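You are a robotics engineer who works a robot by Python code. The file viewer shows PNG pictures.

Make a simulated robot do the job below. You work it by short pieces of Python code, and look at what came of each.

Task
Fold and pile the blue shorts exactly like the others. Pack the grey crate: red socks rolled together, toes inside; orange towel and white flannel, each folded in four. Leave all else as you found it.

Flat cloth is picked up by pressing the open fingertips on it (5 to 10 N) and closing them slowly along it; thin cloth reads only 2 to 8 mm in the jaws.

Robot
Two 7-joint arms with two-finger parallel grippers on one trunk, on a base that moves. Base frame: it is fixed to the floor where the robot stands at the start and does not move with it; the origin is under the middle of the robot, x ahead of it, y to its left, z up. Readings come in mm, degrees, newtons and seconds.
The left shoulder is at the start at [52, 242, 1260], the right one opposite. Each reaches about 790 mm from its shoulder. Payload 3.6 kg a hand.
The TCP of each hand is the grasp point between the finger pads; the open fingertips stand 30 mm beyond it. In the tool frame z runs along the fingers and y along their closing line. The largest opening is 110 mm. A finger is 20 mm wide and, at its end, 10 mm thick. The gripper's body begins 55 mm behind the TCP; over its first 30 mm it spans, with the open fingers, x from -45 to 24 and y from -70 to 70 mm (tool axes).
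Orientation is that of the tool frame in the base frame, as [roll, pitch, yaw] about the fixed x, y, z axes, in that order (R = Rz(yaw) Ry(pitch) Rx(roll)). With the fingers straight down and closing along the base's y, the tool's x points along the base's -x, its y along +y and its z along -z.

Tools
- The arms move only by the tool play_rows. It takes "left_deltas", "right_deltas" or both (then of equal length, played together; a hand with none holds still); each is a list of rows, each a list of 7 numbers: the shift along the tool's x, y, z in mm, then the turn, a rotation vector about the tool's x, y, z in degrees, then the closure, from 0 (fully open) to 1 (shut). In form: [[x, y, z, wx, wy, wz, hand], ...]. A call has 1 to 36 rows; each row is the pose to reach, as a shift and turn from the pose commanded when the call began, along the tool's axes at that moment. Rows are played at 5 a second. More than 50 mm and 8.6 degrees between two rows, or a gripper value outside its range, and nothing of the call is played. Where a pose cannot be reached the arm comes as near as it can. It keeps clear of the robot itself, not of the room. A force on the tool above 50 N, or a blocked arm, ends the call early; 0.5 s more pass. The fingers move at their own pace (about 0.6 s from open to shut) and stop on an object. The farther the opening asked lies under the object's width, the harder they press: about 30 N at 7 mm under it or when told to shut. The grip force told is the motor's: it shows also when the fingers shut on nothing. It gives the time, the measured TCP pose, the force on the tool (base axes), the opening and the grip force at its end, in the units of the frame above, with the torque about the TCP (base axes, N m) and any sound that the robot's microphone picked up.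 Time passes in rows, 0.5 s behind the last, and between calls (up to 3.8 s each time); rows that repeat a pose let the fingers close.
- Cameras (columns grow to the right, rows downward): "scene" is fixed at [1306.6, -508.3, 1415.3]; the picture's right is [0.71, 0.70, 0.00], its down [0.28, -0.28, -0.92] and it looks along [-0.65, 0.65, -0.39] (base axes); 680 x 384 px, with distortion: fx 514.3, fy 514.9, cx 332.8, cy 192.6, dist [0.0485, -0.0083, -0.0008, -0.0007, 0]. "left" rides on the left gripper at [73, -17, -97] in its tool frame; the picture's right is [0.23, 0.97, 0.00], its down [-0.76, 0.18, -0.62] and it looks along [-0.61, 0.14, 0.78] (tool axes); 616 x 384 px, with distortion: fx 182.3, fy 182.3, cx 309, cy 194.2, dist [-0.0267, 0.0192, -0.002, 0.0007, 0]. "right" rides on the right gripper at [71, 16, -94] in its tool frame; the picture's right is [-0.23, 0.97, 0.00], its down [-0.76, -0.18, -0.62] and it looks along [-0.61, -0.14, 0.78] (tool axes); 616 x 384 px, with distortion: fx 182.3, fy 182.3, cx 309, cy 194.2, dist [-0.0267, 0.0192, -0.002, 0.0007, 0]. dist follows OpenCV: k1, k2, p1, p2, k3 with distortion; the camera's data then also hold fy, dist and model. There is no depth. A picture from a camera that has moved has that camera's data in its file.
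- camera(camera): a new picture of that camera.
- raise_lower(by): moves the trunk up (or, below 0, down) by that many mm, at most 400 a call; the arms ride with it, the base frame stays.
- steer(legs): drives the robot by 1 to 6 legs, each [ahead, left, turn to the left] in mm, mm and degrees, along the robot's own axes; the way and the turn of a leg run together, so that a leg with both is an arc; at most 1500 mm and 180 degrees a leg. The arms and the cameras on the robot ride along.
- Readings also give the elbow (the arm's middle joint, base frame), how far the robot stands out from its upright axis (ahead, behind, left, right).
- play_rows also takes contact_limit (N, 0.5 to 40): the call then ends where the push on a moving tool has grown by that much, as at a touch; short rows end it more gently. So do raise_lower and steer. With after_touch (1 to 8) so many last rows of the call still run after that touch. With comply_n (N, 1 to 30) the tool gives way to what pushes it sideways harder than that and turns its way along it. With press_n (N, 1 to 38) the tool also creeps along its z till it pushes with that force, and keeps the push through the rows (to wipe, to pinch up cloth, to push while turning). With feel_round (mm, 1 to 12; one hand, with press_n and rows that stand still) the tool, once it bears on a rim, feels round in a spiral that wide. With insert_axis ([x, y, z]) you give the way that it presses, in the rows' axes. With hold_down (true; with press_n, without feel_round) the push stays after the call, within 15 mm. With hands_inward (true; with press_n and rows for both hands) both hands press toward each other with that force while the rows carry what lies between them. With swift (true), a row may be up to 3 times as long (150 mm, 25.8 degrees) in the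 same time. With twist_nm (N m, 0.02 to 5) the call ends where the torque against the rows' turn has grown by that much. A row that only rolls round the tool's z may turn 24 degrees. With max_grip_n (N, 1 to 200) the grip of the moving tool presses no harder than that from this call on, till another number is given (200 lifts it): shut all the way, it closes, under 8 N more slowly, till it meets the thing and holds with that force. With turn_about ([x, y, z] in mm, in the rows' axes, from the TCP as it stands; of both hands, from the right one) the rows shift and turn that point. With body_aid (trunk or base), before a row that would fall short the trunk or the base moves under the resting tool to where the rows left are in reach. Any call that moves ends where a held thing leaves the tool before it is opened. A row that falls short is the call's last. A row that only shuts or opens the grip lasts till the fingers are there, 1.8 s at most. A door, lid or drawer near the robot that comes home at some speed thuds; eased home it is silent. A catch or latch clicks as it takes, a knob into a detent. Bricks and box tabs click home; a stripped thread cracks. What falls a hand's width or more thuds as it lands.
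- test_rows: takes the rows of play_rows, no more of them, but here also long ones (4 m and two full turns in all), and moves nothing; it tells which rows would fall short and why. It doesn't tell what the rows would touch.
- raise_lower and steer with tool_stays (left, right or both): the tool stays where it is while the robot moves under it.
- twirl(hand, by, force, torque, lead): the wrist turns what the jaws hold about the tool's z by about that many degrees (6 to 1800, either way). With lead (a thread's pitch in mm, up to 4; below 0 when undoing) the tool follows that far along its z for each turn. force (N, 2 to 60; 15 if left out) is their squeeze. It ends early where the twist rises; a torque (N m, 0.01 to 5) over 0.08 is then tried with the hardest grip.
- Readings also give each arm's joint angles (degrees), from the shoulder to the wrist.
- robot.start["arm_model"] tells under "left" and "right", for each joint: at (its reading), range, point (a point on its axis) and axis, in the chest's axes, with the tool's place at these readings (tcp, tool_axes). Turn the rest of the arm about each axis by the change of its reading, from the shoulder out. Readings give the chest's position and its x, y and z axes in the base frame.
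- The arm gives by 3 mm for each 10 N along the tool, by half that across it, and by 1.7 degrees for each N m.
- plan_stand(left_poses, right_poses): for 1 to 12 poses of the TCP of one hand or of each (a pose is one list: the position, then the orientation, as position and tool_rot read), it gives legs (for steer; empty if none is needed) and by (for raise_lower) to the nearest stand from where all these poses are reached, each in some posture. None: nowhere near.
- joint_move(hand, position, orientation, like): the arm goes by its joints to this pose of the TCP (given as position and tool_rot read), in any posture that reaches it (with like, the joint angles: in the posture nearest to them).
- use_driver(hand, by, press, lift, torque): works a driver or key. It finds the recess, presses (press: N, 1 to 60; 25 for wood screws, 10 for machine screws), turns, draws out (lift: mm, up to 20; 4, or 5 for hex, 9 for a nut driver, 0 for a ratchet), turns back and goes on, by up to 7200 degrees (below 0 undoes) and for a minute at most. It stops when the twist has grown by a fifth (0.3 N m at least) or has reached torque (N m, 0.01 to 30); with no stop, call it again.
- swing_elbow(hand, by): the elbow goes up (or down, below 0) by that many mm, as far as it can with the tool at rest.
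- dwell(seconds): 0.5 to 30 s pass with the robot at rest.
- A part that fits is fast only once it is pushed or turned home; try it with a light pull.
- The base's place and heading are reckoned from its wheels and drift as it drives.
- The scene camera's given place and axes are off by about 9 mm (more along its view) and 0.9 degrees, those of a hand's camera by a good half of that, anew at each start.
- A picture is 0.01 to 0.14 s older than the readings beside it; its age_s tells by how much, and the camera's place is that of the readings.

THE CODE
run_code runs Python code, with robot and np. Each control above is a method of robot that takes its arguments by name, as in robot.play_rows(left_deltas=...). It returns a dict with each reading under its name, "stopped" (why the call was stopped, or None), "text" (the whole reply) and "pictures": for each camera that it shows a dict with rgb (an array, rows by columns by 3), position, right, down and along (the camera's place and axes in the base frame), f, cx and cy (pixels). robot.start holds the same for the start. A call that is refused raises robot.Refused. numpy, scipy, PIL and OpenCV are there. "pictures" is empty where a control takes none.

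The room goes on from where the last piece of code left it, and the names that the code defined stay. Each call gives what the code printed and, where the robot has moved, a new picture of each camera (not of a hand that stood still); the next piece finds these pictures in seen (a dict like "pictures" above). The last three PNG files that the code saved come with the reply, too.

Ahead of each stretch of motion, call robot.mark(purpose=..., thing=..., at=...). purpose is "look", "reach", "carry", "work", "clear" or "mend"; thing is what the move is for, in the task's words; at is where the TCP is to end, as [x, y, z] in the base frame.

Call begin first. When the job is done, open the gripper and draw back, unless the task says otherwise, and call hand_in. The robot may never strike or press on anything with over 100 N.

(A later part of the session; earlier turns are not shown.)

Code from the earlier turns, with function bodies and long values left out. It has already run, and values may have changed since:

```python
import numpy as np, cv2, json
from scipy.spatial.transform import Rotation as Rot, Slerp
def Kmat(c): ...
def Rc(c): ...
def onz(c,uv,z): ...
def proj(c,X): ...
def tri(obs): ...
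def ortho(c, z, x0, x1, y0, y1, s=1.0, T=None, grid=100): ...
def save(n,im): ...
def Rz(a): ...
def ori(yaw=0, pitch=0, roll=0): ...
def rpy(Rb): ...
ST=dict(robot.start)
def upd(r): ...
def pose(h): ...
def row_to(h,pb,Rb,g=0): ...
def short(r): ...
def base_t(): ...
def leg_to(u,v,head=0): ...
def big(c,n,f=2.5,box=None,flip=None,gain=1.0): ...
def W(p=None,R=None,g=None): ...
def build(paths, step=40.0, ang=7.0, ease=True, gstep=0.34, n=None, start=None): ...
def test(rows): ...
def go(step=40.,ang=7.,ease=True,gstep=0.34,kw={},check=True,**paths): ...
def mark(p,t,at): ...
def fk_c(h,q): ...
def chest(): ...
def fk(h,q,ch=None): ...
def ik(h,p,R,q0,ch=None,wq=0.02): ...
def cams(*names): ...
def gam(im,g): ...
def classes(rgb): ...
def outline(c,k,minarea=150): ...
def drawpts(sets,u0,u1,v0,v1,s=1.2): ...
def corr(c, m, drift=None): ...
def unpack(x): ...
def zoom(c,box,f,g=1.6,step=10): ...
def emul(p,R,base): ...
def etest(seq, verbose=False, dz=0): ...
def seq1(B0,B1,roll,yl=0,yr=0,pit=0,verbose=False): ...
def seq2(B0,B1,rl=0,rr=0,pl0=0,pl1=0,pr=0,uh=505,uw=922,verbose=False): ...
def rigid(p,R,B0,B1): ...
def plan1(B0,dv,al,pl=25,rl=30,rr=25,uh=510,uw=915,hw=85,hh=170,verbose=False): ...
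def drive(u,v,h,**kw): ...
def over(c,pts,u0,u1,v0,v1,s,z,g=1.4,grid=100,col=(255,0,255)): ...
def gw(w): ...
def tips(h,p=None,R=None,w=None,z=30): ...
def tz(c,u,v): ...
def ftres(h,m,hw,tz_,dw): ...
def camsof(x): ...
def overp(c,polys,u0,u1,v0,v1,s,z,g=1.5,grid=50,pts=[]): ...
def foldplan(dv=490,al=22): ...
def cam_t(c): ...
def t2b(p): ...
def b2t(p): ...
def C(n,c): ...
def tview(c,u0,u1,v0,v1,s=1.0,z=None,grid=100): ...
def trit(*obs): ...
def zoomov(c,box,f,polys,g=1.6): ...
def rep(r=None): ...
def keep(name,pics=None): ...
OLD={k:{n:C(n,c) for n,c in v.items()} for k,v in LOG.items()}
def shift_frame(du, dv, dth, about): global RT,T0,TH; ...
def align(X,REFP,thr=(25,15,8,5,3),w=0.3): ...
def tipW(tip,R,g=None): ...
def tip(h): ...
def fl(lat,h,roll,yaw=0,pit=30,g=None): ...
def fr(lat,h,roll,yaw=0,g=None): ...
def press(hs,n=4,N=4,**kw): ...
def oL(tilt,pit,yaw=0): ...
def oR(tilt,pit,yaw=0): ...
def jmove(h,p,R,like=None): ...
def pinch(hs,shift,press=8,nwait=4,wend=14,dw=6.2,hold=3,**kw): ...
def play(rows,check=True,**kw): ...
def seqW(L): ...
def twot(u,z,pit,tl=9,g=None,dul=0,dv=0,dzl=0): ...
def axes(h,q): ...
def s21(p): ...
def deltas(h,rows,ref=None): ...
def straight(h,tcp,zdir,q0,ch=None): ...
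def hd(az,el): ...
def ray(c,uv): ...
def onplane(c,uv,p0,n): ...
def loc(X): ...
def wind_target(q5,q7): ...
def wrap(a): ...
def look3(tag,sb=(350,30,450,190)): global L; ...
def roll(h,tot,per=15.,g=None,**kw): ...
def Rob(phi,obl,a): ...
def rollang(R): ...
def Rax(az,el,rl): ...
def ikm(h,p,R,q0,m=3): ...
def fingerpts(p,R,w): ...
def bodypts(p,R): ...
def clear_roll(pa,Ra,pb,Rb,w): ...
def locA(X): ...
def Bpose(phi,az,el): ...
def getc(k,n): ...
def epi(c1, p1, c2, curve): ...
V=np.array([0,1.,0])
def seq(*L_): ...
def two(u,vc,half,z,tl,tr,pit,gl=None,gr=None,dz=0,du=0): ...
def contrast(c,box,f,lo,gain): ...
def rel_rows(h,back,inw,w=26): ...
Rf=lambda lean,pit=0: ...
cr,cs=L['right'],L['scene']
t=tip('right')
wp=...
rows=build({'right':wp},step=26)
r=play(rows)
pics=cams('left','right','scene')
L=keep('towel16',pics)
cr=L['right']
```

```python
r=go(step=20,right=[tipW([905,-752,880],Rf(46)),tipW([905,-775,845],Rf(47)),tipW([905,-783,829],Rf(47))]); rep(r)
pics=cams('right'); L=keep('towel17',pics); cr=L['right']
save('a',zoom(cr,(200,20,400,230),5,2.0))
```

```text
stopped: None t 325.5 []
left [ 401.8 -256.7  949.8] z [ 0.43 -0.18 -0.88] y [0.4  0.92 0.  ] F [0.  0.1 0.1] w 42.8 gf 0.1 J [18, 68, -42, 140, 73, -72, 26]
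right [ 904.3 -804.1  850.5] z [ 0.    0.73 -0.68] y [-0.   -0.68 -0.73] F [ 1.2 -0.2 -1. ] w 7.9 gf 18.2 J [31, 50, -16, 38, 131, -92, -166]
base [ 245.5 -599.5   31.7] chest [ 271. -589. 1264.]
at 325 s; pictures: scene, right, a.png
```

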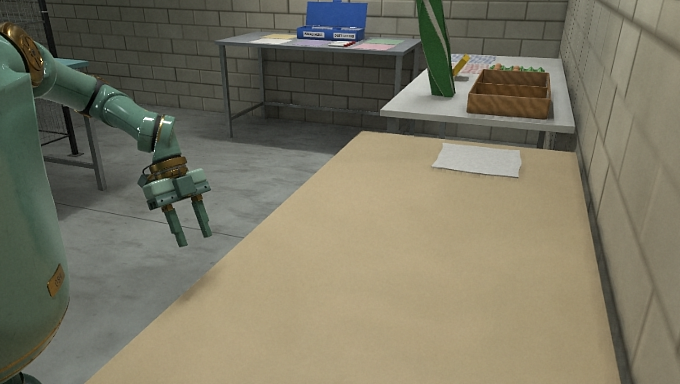

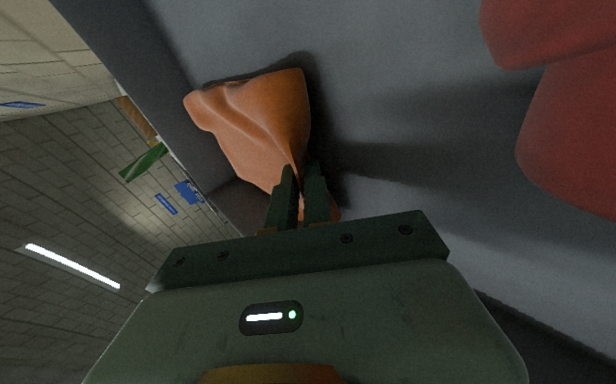

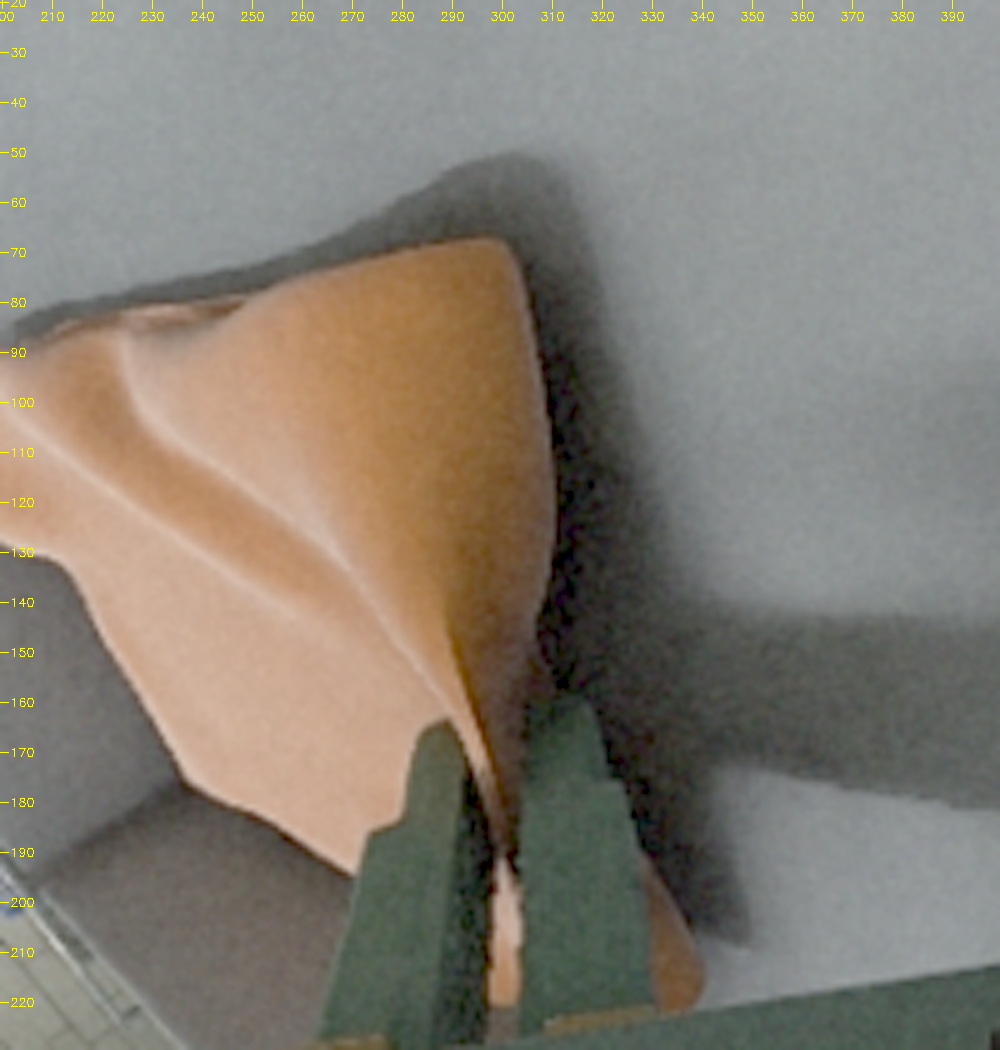

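```python
rw=rel_rows('right',[(0,-7,3),(0,-16,8),(0,-26,16),(0,-33,30)],np.zeros(3),w=30)
rows={'right':rw}; print(test(rows))
p_=rw[-1][0]
rows2=build({'right':[W(p_+[-3,5,45],Rf(38)),W([880,-735,1010],Rf(10,8),gw(50))]},start={'right':rw[-1]},step=35)
rows={'right':rw+rows2['right']}; print(test(rows))
mark('clear','orange towel',[880,-735,1010])
r=play(rows); rep(r)
pics=cams('right'); L=keep('towel18',pics); cr=L['right']
save('a',zoom(cr,(120,0,520,240),3,1.6)); save('b',over(cr,np.array([[905,-783,815.]]),780,1150,-1030,-480,2.0,818,g=1.6,grid=50))
```

```text
every row is in reach
every row is in reach
stopped: None t 328.7 []
left [ 402.  -256.7  949.9] z [ 0.43 -0.19 -0.88] y [0.4  0.92 0.  ] F [ 0.2 -0.1  0.5] w 42.8 gf 0.0 J [18, 68, -42, 140, 73, -72, 26]
right [ 880.5 -735.4 1009.9] z [ 0.14  0.17 -0.98] y [ 0.   -0.99 -0.17] F [ 0.1 -0.3 -0.6] w 48.6 gf 0.1 J [42, 67, -33, 96, 104, -102, -98]
base [ 245.5 -599.6   31.7] chest [ 271. -589. 1263.]
at 329 s; pictures: scene, right, a.png, b.png
```

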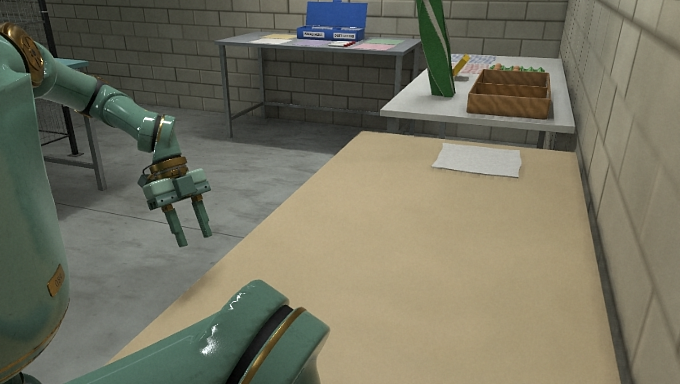

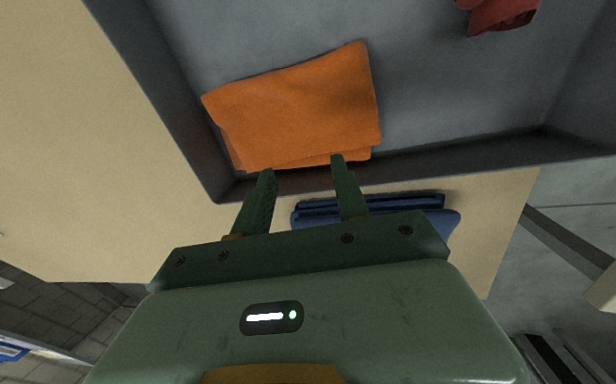

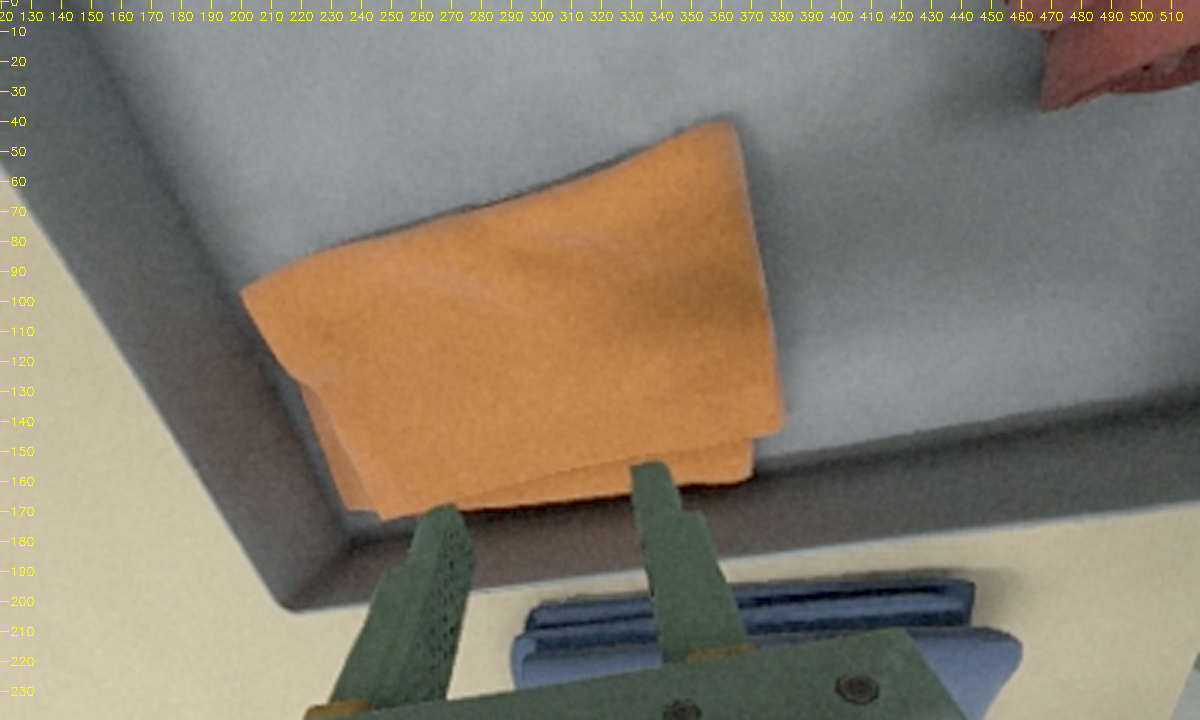

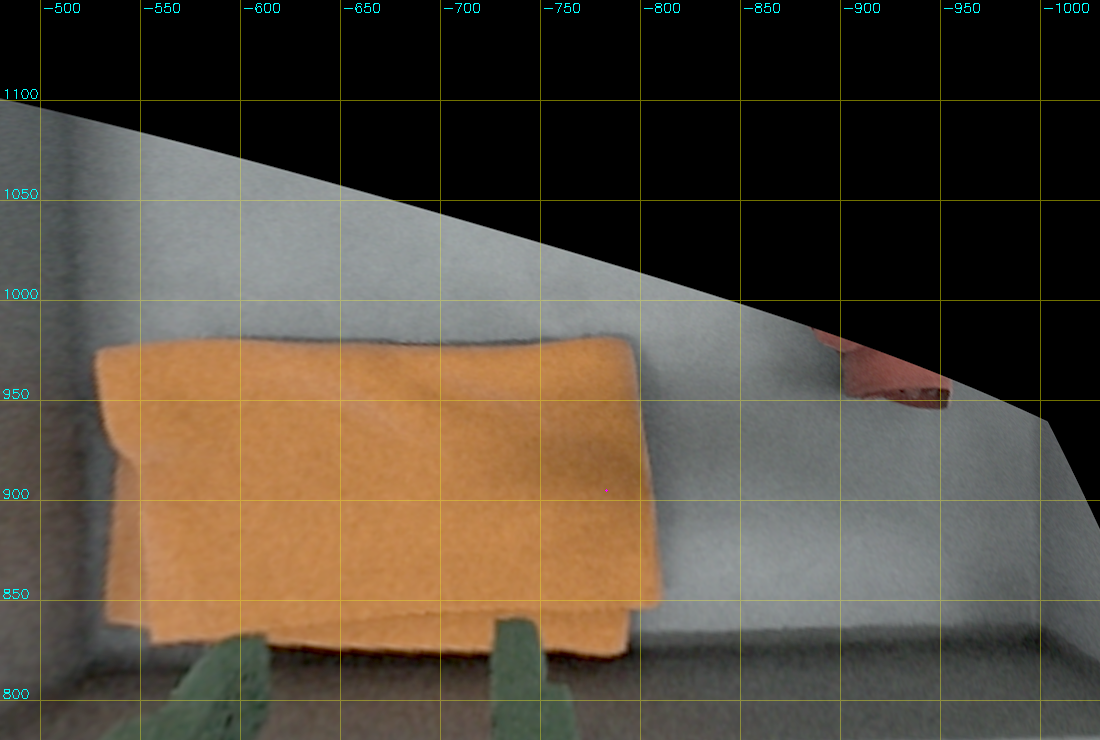

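```python
print(list(OLD.keys())[:12])
save('a',zoom(getc('start','scene'),(0,0,680,384),1.6,1.6))
save('b',zoom(getc('towel6','left'),(0,0,300,230),3.5,2.4))
save('c',zoom(getc('start','left'),(0,0,616,384),1.8,2.0))
```

```text
['start', 'a1', 'a2', 'a3', 'a4', 'a5', 'a6', 'a7']
at 329 s; pictures: a.png, b.png, c.png
```

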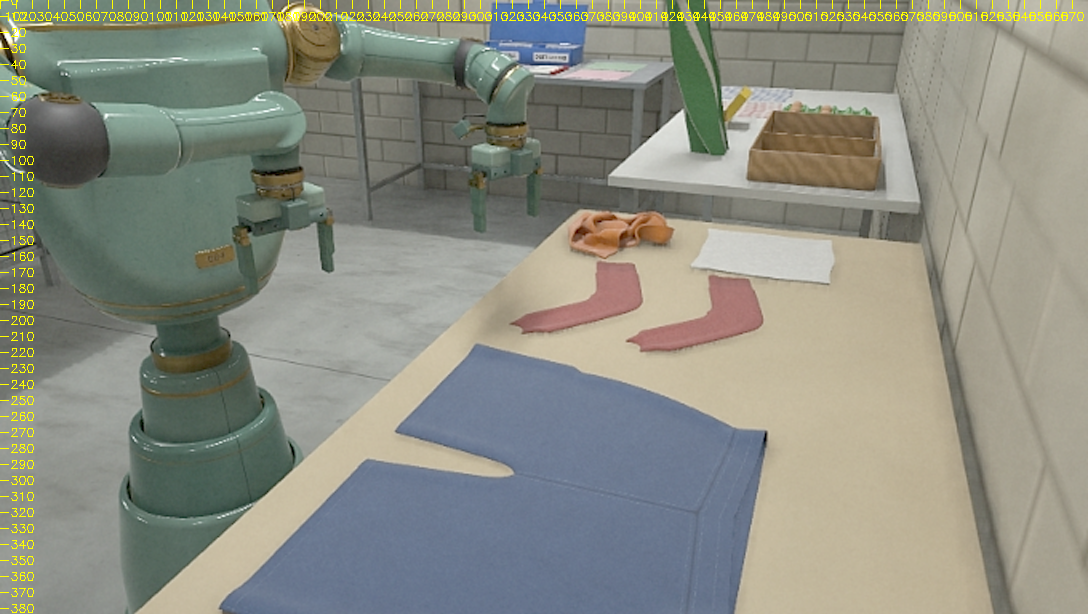

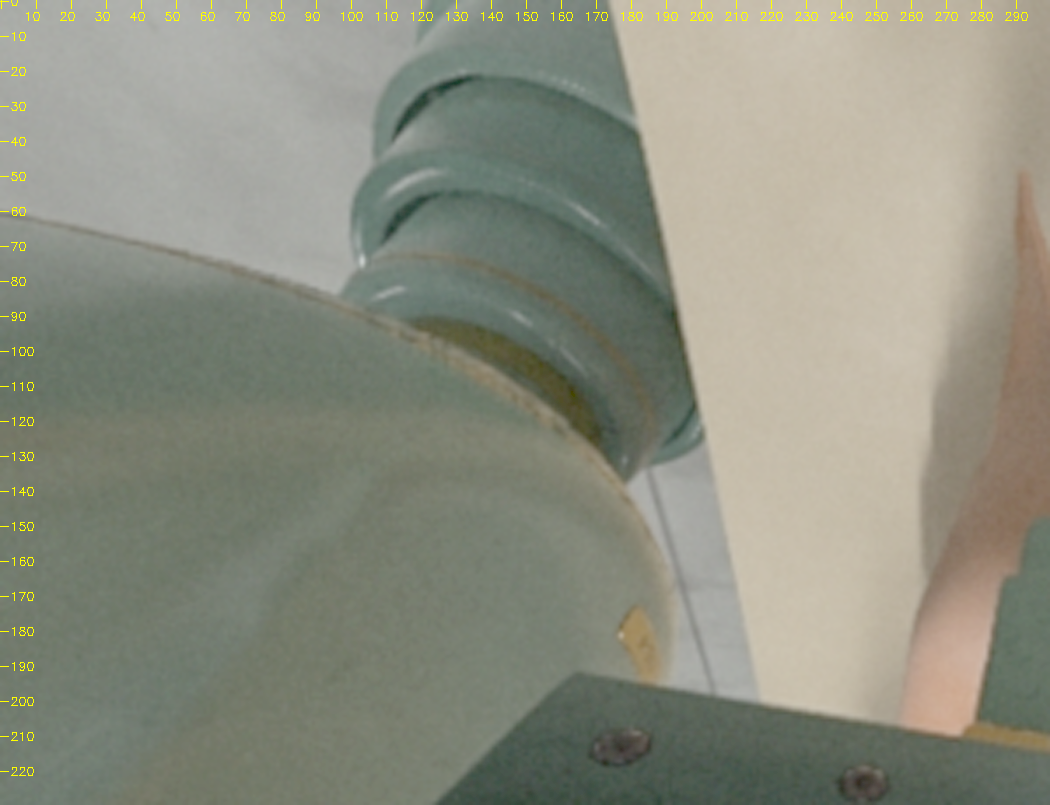

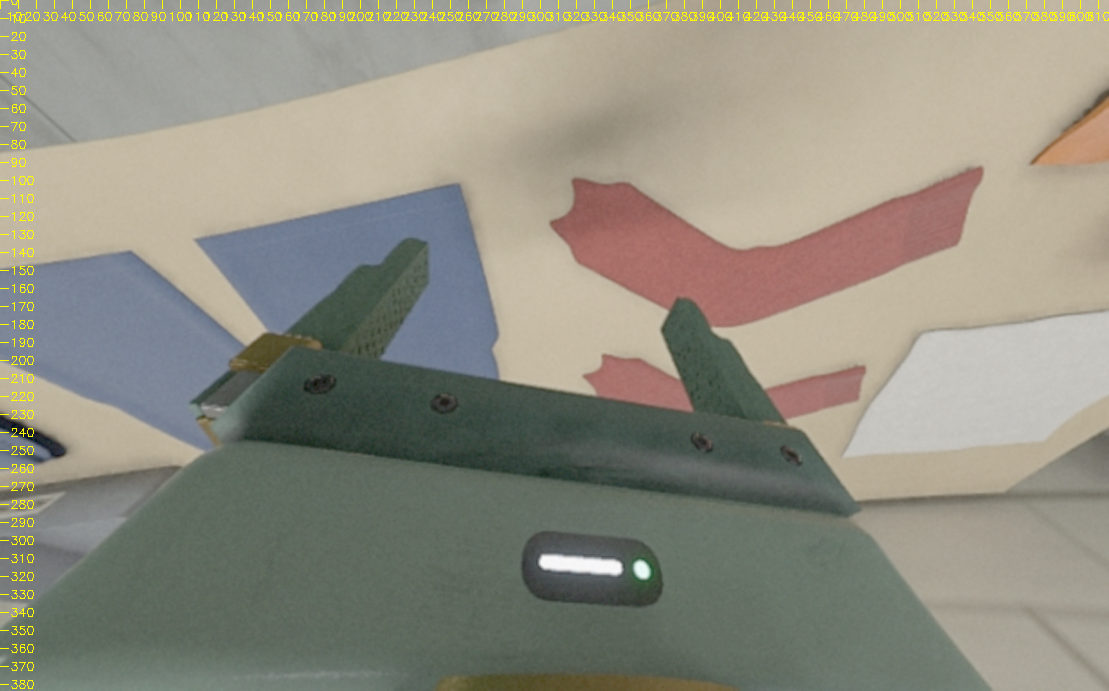

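```python
BT=(245,520,12)
def Fpt(x,y,z,b=BT): return np.r_[b[0],b[1],0]+Rz(np.radians(b[2]))@np.array([x,y,z],float)
def twoF(x,yc,half,z,tl,pit,b=BT,g=None,dx=0):
    return dict(left=tipW(Fpt(x+dx,yc+half,z,b),oL(tl,pit,b[2]),g),right=tipW(Fpt(x-dx,yc-half,z,b),oR(tl,pit,b[2]),g))
sq=[(BT,{'left':([750,866,950],ori(-88)),'right':([760,626,950],ori(92))}),(BT,{'left':([768,866,836],ori(-88)),'right':([778,626,836],ori(92))})]
for a in [(400,20,124,835,5,0),(240,10,124,875,5,0),(310,10,124,890,5,-18),(365,10,124,860,4,-35),(395,10,124,825,3,-45)]:
    d=twoF(*a); sq.append((BT,{h:(d[h][0],d[h][1]) for h in d}))
print(etest(sq))
pR_,RR_=emul(np.array([758,622,960.]),ori(92),BT); pL_,RL_=emul(np.array([748,868,960.]),ori(-88),BT)
print(pR_.round(),pL_.round())
pr,Rr=pose('right'); pl,Rl=pose('left')
rows=build({'right':[W(pr*.5+pR_*.5+[0,0,25],Slerp([0,1],Rot.from_matrix([Rr,RR_]))(.5).as_matrix()),W(pR_,RR_,gw(40))],'left':[W(pl*.5+pL_*.5+[0,0,10],Slerp([0,1],Rot.from_matrix([Rl,RL_]))(.5).as_matrix()),W(pL_,RL_,gw(40))]},step=45,ang=8)
print(len(rows['left']),test(rows))
```

```text
every row is in reach
[ 694. -331.  960.] [ 602. -102.  960.]
12 every row is in reach
at 329 s; pictures: scene
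```

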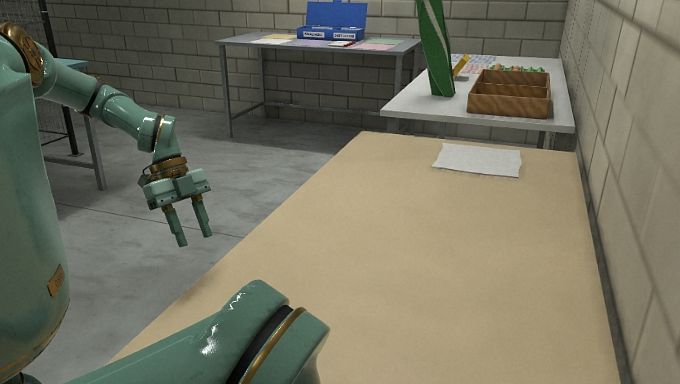

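```python
mark('reach','white flannel',[758,622,960])
r=play(rows); rep(r)
r=drive(232,520,12); rep(r)
pics=cams('left','right','scene'); L=keep('fl0',pics); cl,cr=L['left'],L['right']
save('a',over(cl,np.array([tip('left')]),660,1060,560,960,2.0,805,g=1.2,grid=50)); save('b',over(cr,np.array([tip('right')]),660,1060,560,960,2.0,805,g=1.0,grid=50))
```

```text
stopped: None t 332.0 []
left [ 601.5 -101.9  959.9] z [-0. -0. -1.] y [ 0.93  0.37 -0.  ] F [ 0.1 -0.2 -0.2] w 39.8 gf 0.1 J [65, 28, -56, 68, 99, -119, -29]
right [ 694.5 -330.   960. ] z [-0.  0. -1.] y [-0.93 -0.37  0.  ] F [ 0.1 -0.   0.1] w 39.6 gf 0.1 J [70, 2, -69, 62, 98, -116, 13]
base [ 245.5 -599.5   31.7] chest [ 271. -588. 1264.]
leg [ 406.1 1049.3  -19.7]
stopped: None t 338.0 []
left [743.9 842.1 960.1] z [-0. -0. -1.] y [ 1.    0.02 -0.  ] F [-0.6 -0.1  0.2] w 39.8 gf 0.2 J [65, 28, -56, 68, 99, -119, -29]
right [752.5 596.2 960.3] z [-0.  0. -1.] y [-1.   -0.02  0.  ] F [ 0.1 -0.   0. ] w 39.6 gf 0.1 J [70, 2, -69, 62, 98, -116, 13]
base [231.  496.5  11.5] chest [ 265.  500. 1264.]
at 338 s; pictures: scene, right, left, a.png, b.png
```

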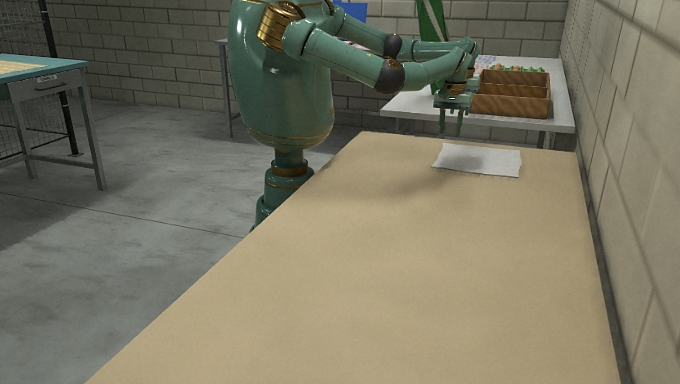

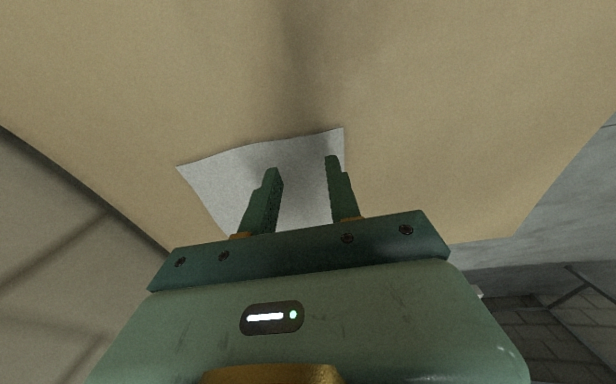

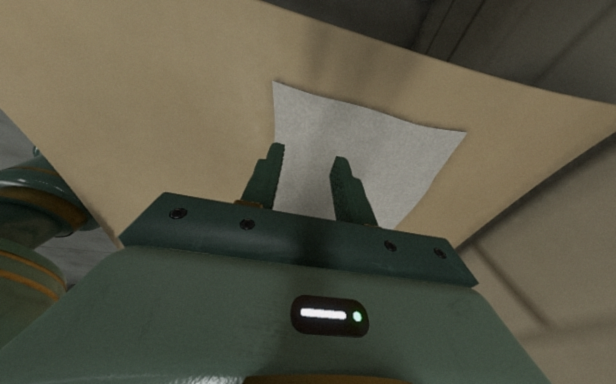

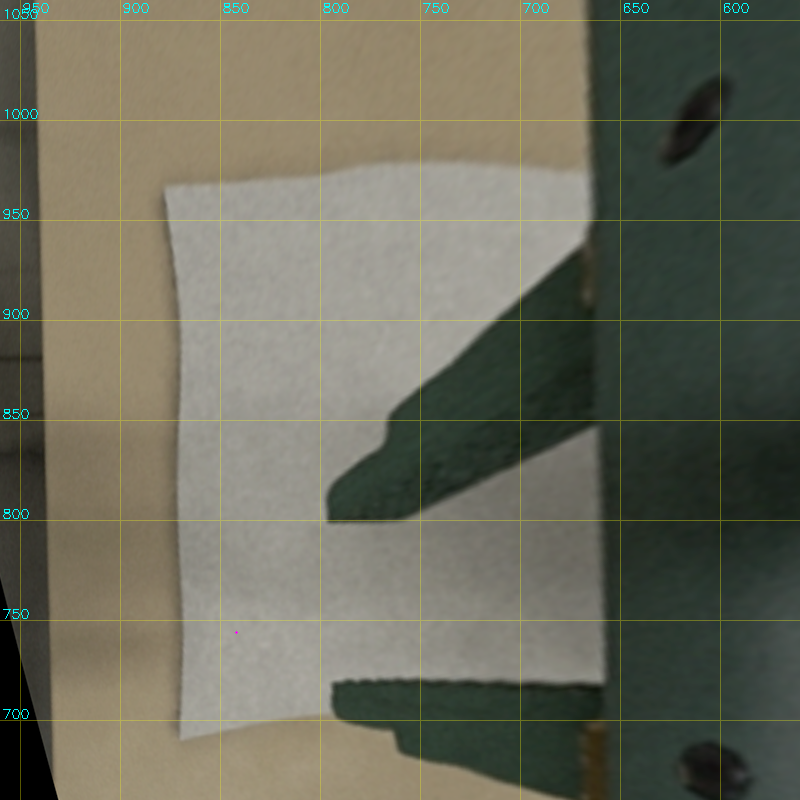

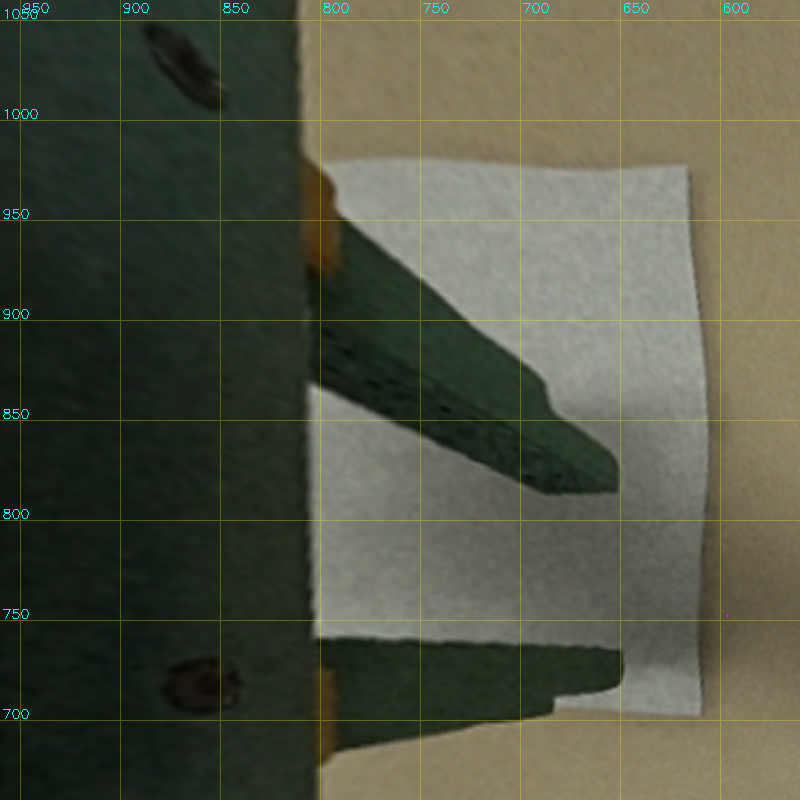

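```python
shift_frame(27,4,0,np.array([800,700,0.])) if False else None
```

```text
at 338 s; pictures: none, as the robot has not moved
```

```python
shift_frame(26,4,0,np.array([800,700,0.])); rep()
pics=cams('left','right','scene'); L=keep('fl0',pics); cl,cr=L['left'],L['right']
FL=onz(cl,[(273,81.5),(465,132.5),(274,110),(276,140),(310,93)],805); FR=onz(cr,[(343.5,127.5),(176,166.5),(344,145),(345,165),(310,134)],805)
print(FL.round(0)[:,:2].tolist(),FR.round(0)[:,:2].tolist())
BT=tuple(base_t()); print(BT)
sq=[(BT,{'left':([750,862,836],ori(-85)),'right':([760,627,836],ori(91))}),(BT,{'left':([768,864,836],ori(-85)),'right':([778,627,836],ori(91))})]
for a in [(400,20,118,835,5,0),(240,10,118,875,5,0),(310,10,118,890,5,-18),(365,10,118,860,4,-35),(395,10,118,825,3,-45)]:
    d=twoF(*a,b=BT); sq.append((BT,{h:(d[h][0],d[h][1]) for h in d}))
print(etest(sq))
for h,p in (('left',[768,864,836]),('right',[778,627,836])):
    print(ikm(h,np.array(p,float),ori(-85 if h=='left' else 91),np.array(ST[h+'_joint angles']))[0].round())
```

```text
left [769.9 846.1 960.1] z [-0. -0. -1.] y [ 1.    0.02 -0.  ] F [-0.6 -0.1  0.2] w 39.8 gf 0.2 J [65, 28, -56, 68, 99, -119, -29]
right [778.5 600.2 960.3] z [-0.  0. -1.] y [-1.   -0.02  0.  ] F [ 0.1 -0.   0. ] w 39.6 gf 0.1 J [70, 2, -69, 62, 98, -116, 13]
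base [257.  500.5  11.5] chest [ 291.  504. 1264.]
[[718.0, 874.0], [990.0, 881.0], [724.0, 842.0], [732.0, 802.0], [764.0, 873.0]] [[727.0, 615.0], [1001.0, 621.0], [729.0, 641.0], [731.0, 675.0], [775.0, 614.0]]
(np.float64(256.9724933411067), np.float64(500.49902539251036), np.float64(11.5))
every row is in reach
[ 59.  22. -60.  49.  84. -94. -47.]
[ 66. -15. -76.  24.  84. -87. -14.]
at 338 s; pictures: scene
```

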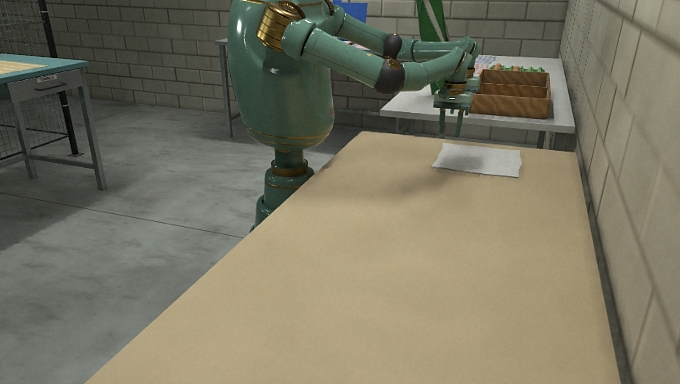

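```python
RLf=oL(3,0,3); RRf=oR(6,0,1)
mark('reach','white flannel',[758,626,837])
r=go(step=35,left=[tipW([750,861,830],RLf),tipW([750,861,808.5],RLf)],right=[tipW([758,630,830],RRf),tipW([758,630,809],RRf)]); rep(r)
pics=cams('left','right'); L=keep('fl1',pics)
save('a',zoom(L['left'],(220,100,400,230),5,1.2)); save('b',zoom(L['right'],(220,100,400,230),5,1.2))
```

```text
stopped: None t 339.4 []
left [749.1 862.9 838.9] z [ 0.   -0.05 -1.  ] y [ 1.    0.05 -0.  ] F [ 0.5 -0.5  0.9] w 39.8 gf 0.4 J [54, 26, -55, 57, 85, -98, -46]
right [757.3 627.1 839.2] z [ 0.    0.1  -0.99] y [-1.   -0.02 -0.  ] F [0.4 0.1 0.6] w 39.6 gf 0.1 J [60, -4, -70, 48, 79, -91, -4]
base [257.  500.3  11.5] chest [ 291.  505. 1264.]
at 339 s; pictures: scene, right, left, a.png, b.png
```

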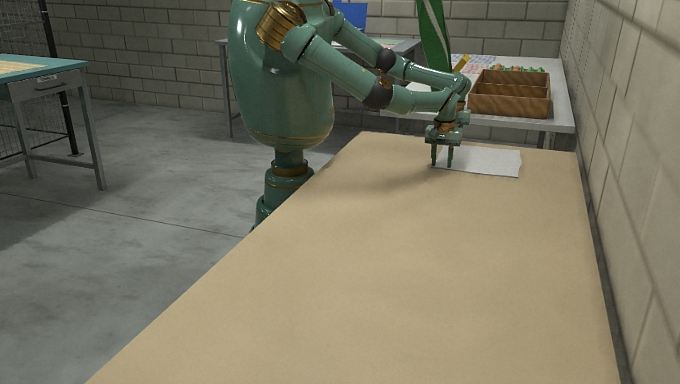

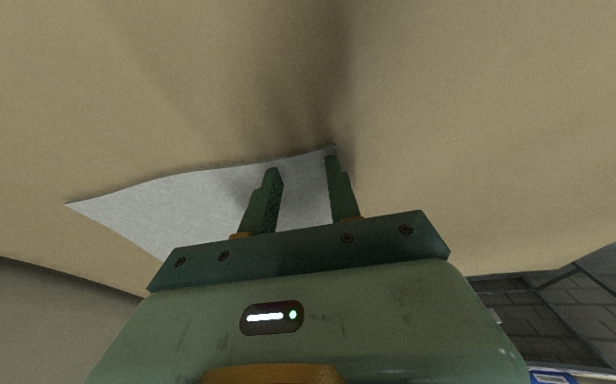

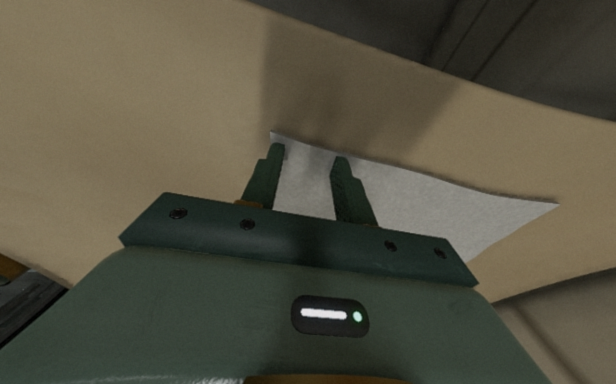

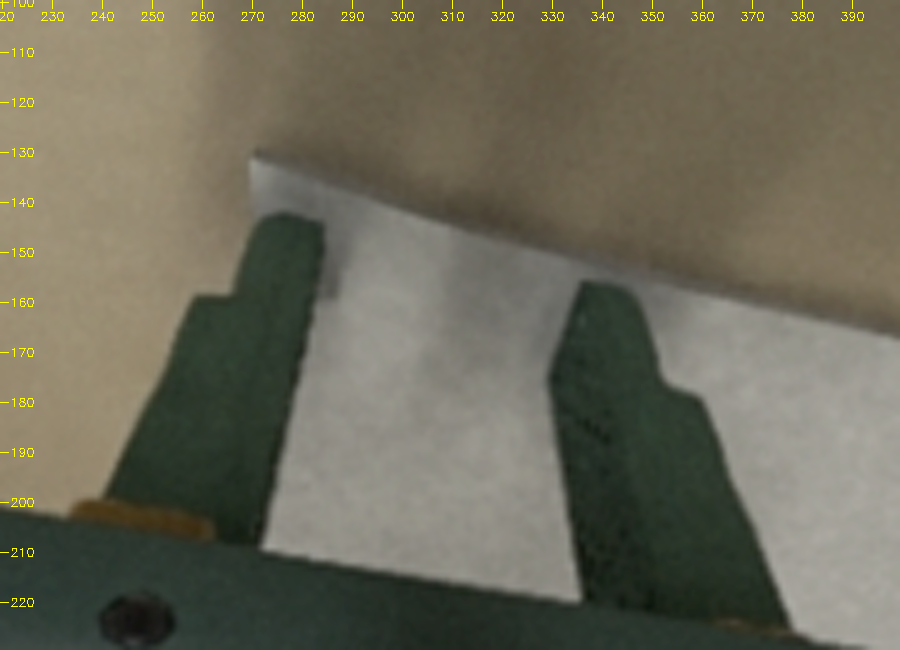

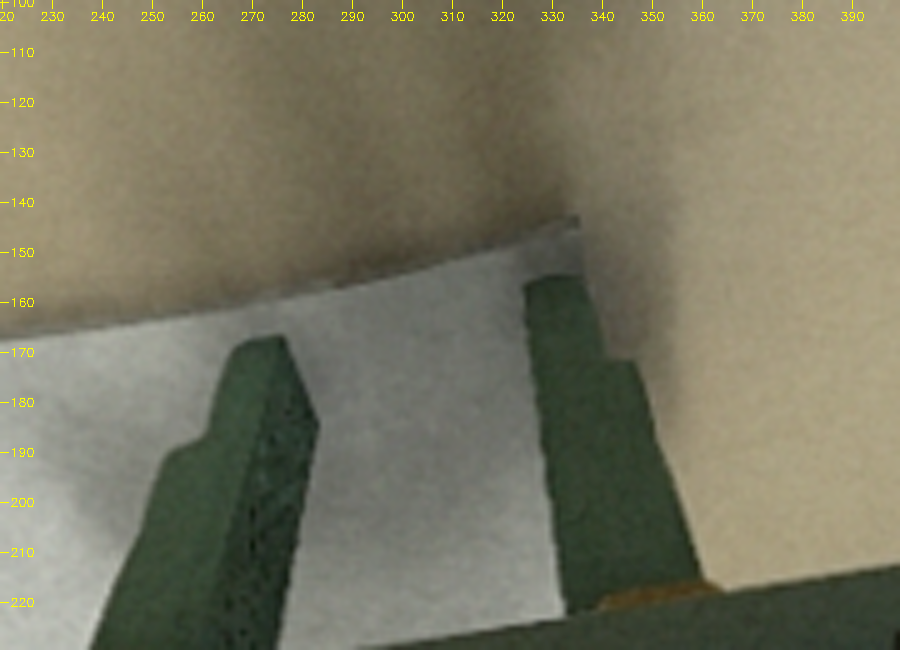

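```python
r=pinch(['left','right'],{},press=7,nwait=4,wend=12); rep(r)
pics=cams('left','right'); L=keep('fl2',pics)
save('a',zoom(L['left'],(220,100,400,230),5,1.2)); save('b',zoom(L['right'],(220,100,400,230),5,1.2))
```

```text
stopped: None t 343.6 []
left [750.  862.4 837.8] z [ 0.01 -0.05 -1.  ] y [1.   0.05 0.  ] F [0.6 0.1 7.5] w 4.3 gf 30.5 J [54, 26, -54, 57, 85, -97, -47]
right [757.6 628.2 837.9] z [ 0.    0.1  -0.99] y [-1.   -0.02 -0.  ] F [0.9 0.9 7.1] w 4.3 gf 30.0 J [60, -5, -70, 47, 79, -90, -5]
base [257.  500.3  11.5] chest [ 291.  504. 1264.]
at 344 s; pictures: scene, right, left, a.png, b.png
```

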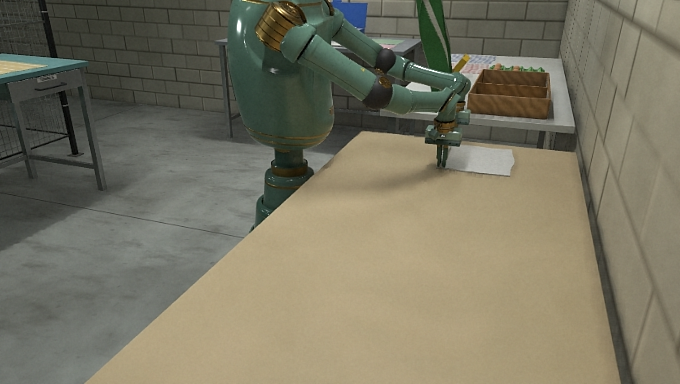

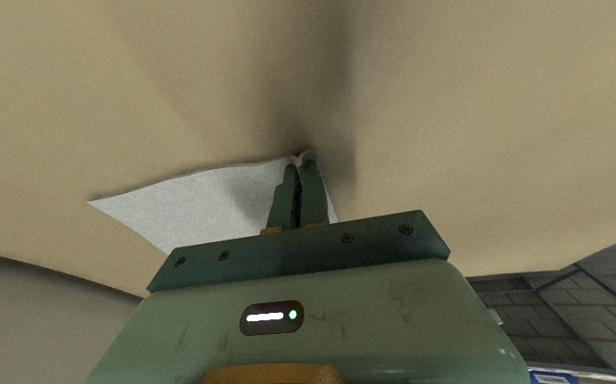

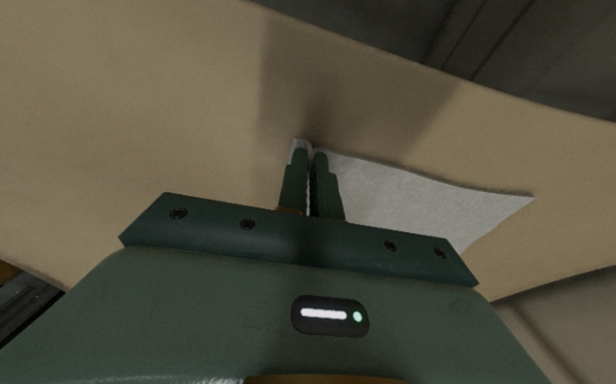

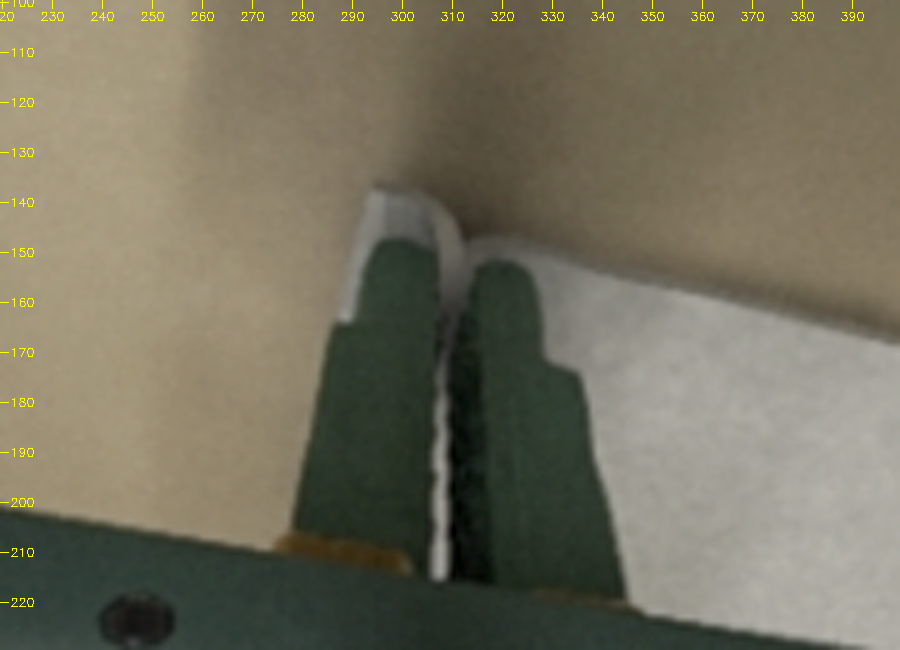

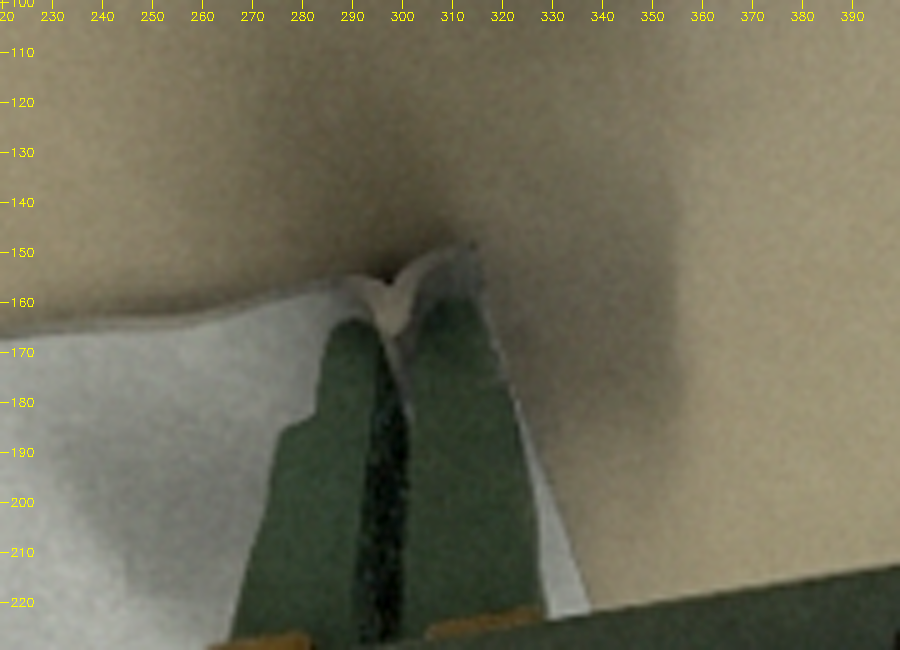

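```python
tl,tr=tip('left'),tip('right'); print(tl.round(),tr.round())
first=dict(left=tipW(tl+[-14,-14,12],oL(4,0,3)),right=tipW(tr+[-10,-14,12],oR(6,0,2)))
S_=seq(first,twoF(410,40,115,826,5,0,b=BT,dx=-4),twoF(330,14,115,838,5,0,b=BT,dx=-4),twoF(245,10,115,868,5,0,b=BT,dx=-4))
rows=build(S_,step=26); print(len(rows['left']),test(rows))
mark('work','white flannel',S_['right'][-1][0])
r=play(rows); rep(r)
pics=cams('left','right','scene'); L=keep('fl3',pics)
save('a',zoom(L['scene'],(330,110,450,200),8,1.0))
```

```text
[750. 861. 808.] [758. 631. 808.]
16 every row is in reach
stopped: None t 347.3 []
left [466.8 674.9 900. ] z [ 0.02 -0.09 -1.  ] y [ 0.98  0.2  -0.  ] F [ 0.2 -0.2 -0.1] w 4.3 gf 29.9 J [35, 42, -72, 138, 83, -119, 34]
right [522.5 444.4 899.1] z [-0.02  0.08 -1.  ] y [-0.98 -0.2   0.  ] F [-0.1  0.5 -0.4] w 4.1 gf 29.9 J [46, 38, -83, 134, 84, -115, 39]
base [257.  500.3  11.5] chest [ 291.  505. 1264.]
at 347 s; pictures: scene, right, left, a.png
```

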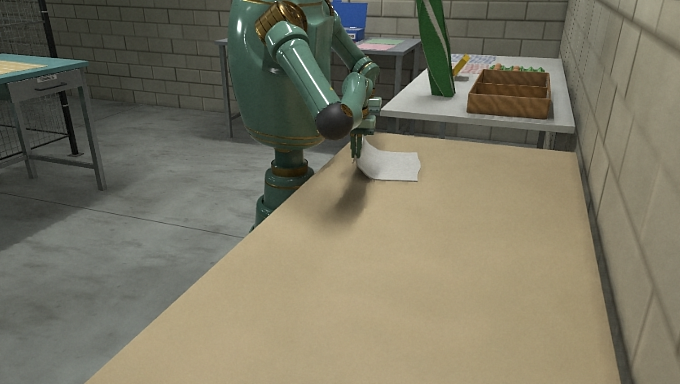

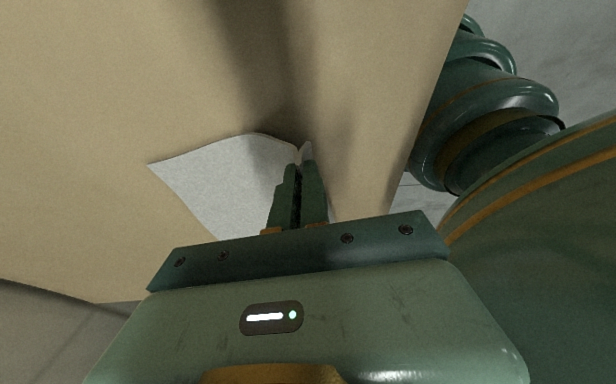

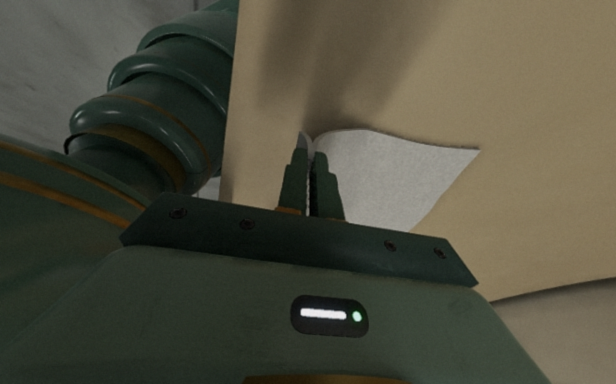

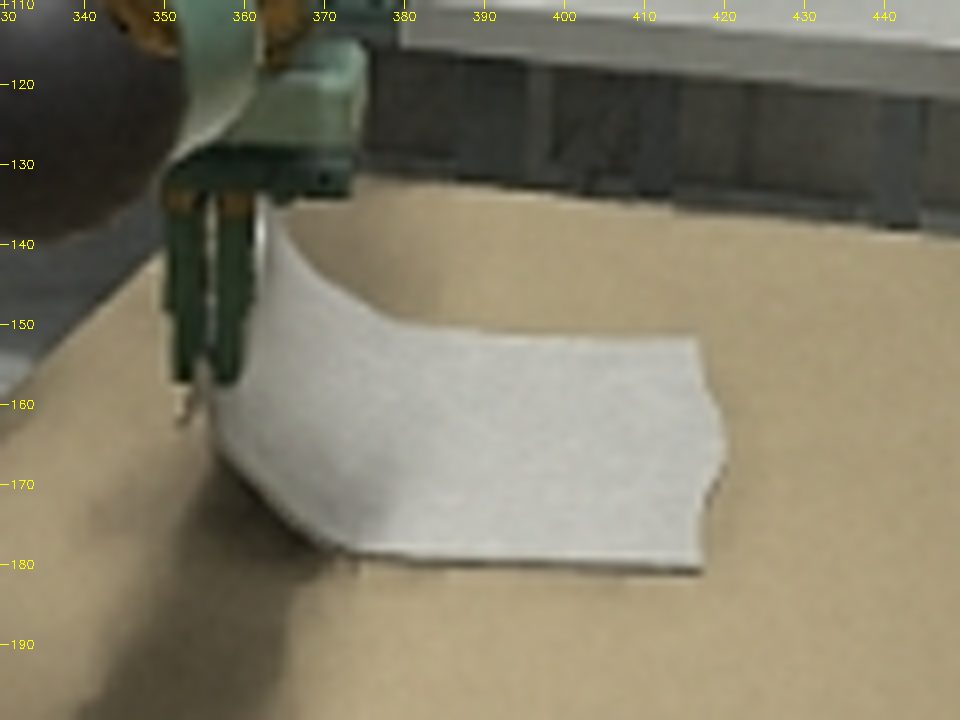

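```python
cl,cr,cs=L['left'],L['right'],L['scene']
def toF(P,b=BT): return ((np.atleast_2d(P)-np.r_[b[0],b[1],0])@Rz(np.radians(b[2]))).round(0)[:,:2].tolist()
print('L',toF(onz(cl,[(480,150),(430,143),(380,133),(450,183),(410,231)],805)))
print('R',toF(onz(cr,[(146.5,165),(190,152),(240,136),(180,198),(217,240)],805)))
print('S',toF(onz(cs,[(416.5,151.5),(417.5,180.5),(420,165)],805)),toF([tip('left'),tip('right')]))
```

```text
L [[437.0, 145.0], [376.0, 139.0], [316.0, 137.0], [441.0, 95.0], [455.0, -15.0]]
R [[447.0, -117.0], [383.0, -120.0], [317.0, -124.0], [447.0, -59.0], [457.0, 52.0]]
S [[441.0, 165.0], [445.0, -112.0], [453.0, 27.0]] [[240.0, 126.0], [249.0, -105.0]]
at 347 s; pictures: none, as the robot has not moved
```

```python
S_=seq(twoF(290,12,115,890,5,-12,b=BT,dx=-4),twoF(345,13,115,875,4,-28,b=BT,dx=-4),twoF(385,14,115,845,3,-40,b=BT,dx=-4),twoF(404,14,115,825,3,-45,b=BT,dx=-4))
rows=build(S_,step=22); print(len(rows['left']),test(rows))
for h in rows: print(bodypts(*rows[h][-1][:2])[:,2].min())
mark('work','white flannel',S_['right'][-1][0])
r=play(rows); rep(r)
pics=cams('left','right','scene'); L=keep('fl4',pics)
save('a',zoom(L['scene'],(350,120,460,200),9,1.0)); save('b',zoom(L['left'],(200,80,420,230),4,1.3)); save('c',zoom(L['right'],(200,80,420,230),4,1.3))
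```

```text
11 every row is in reach
834.6360605405599
834.6360605405599
stopped: None t 350.2 []
left [643.7 712.2 845.1] z [-0.68 -0.2  -0.7 ] y [ 0.69  0.14 -0.71] F [ 0.7 -0.7 -0.6] w 4.1 gf 30.0 J [60, 9, -72, 40, 137, -138, -5]
right [698.  486.1 844.9] z [-0.7  -0.09 -0.71] y [-0.69 -0.15  0.71] F [-0.2  1.9 -0.5] w 4.1 gf 30.0 J [63, 0, -77, 26, 137, -134, -12]
base [256.9 500.3  11.5] chest [ 291.  505. 1264.]
at 350 s; pictures: scene, right, left, a.png, b.png, c.png
```

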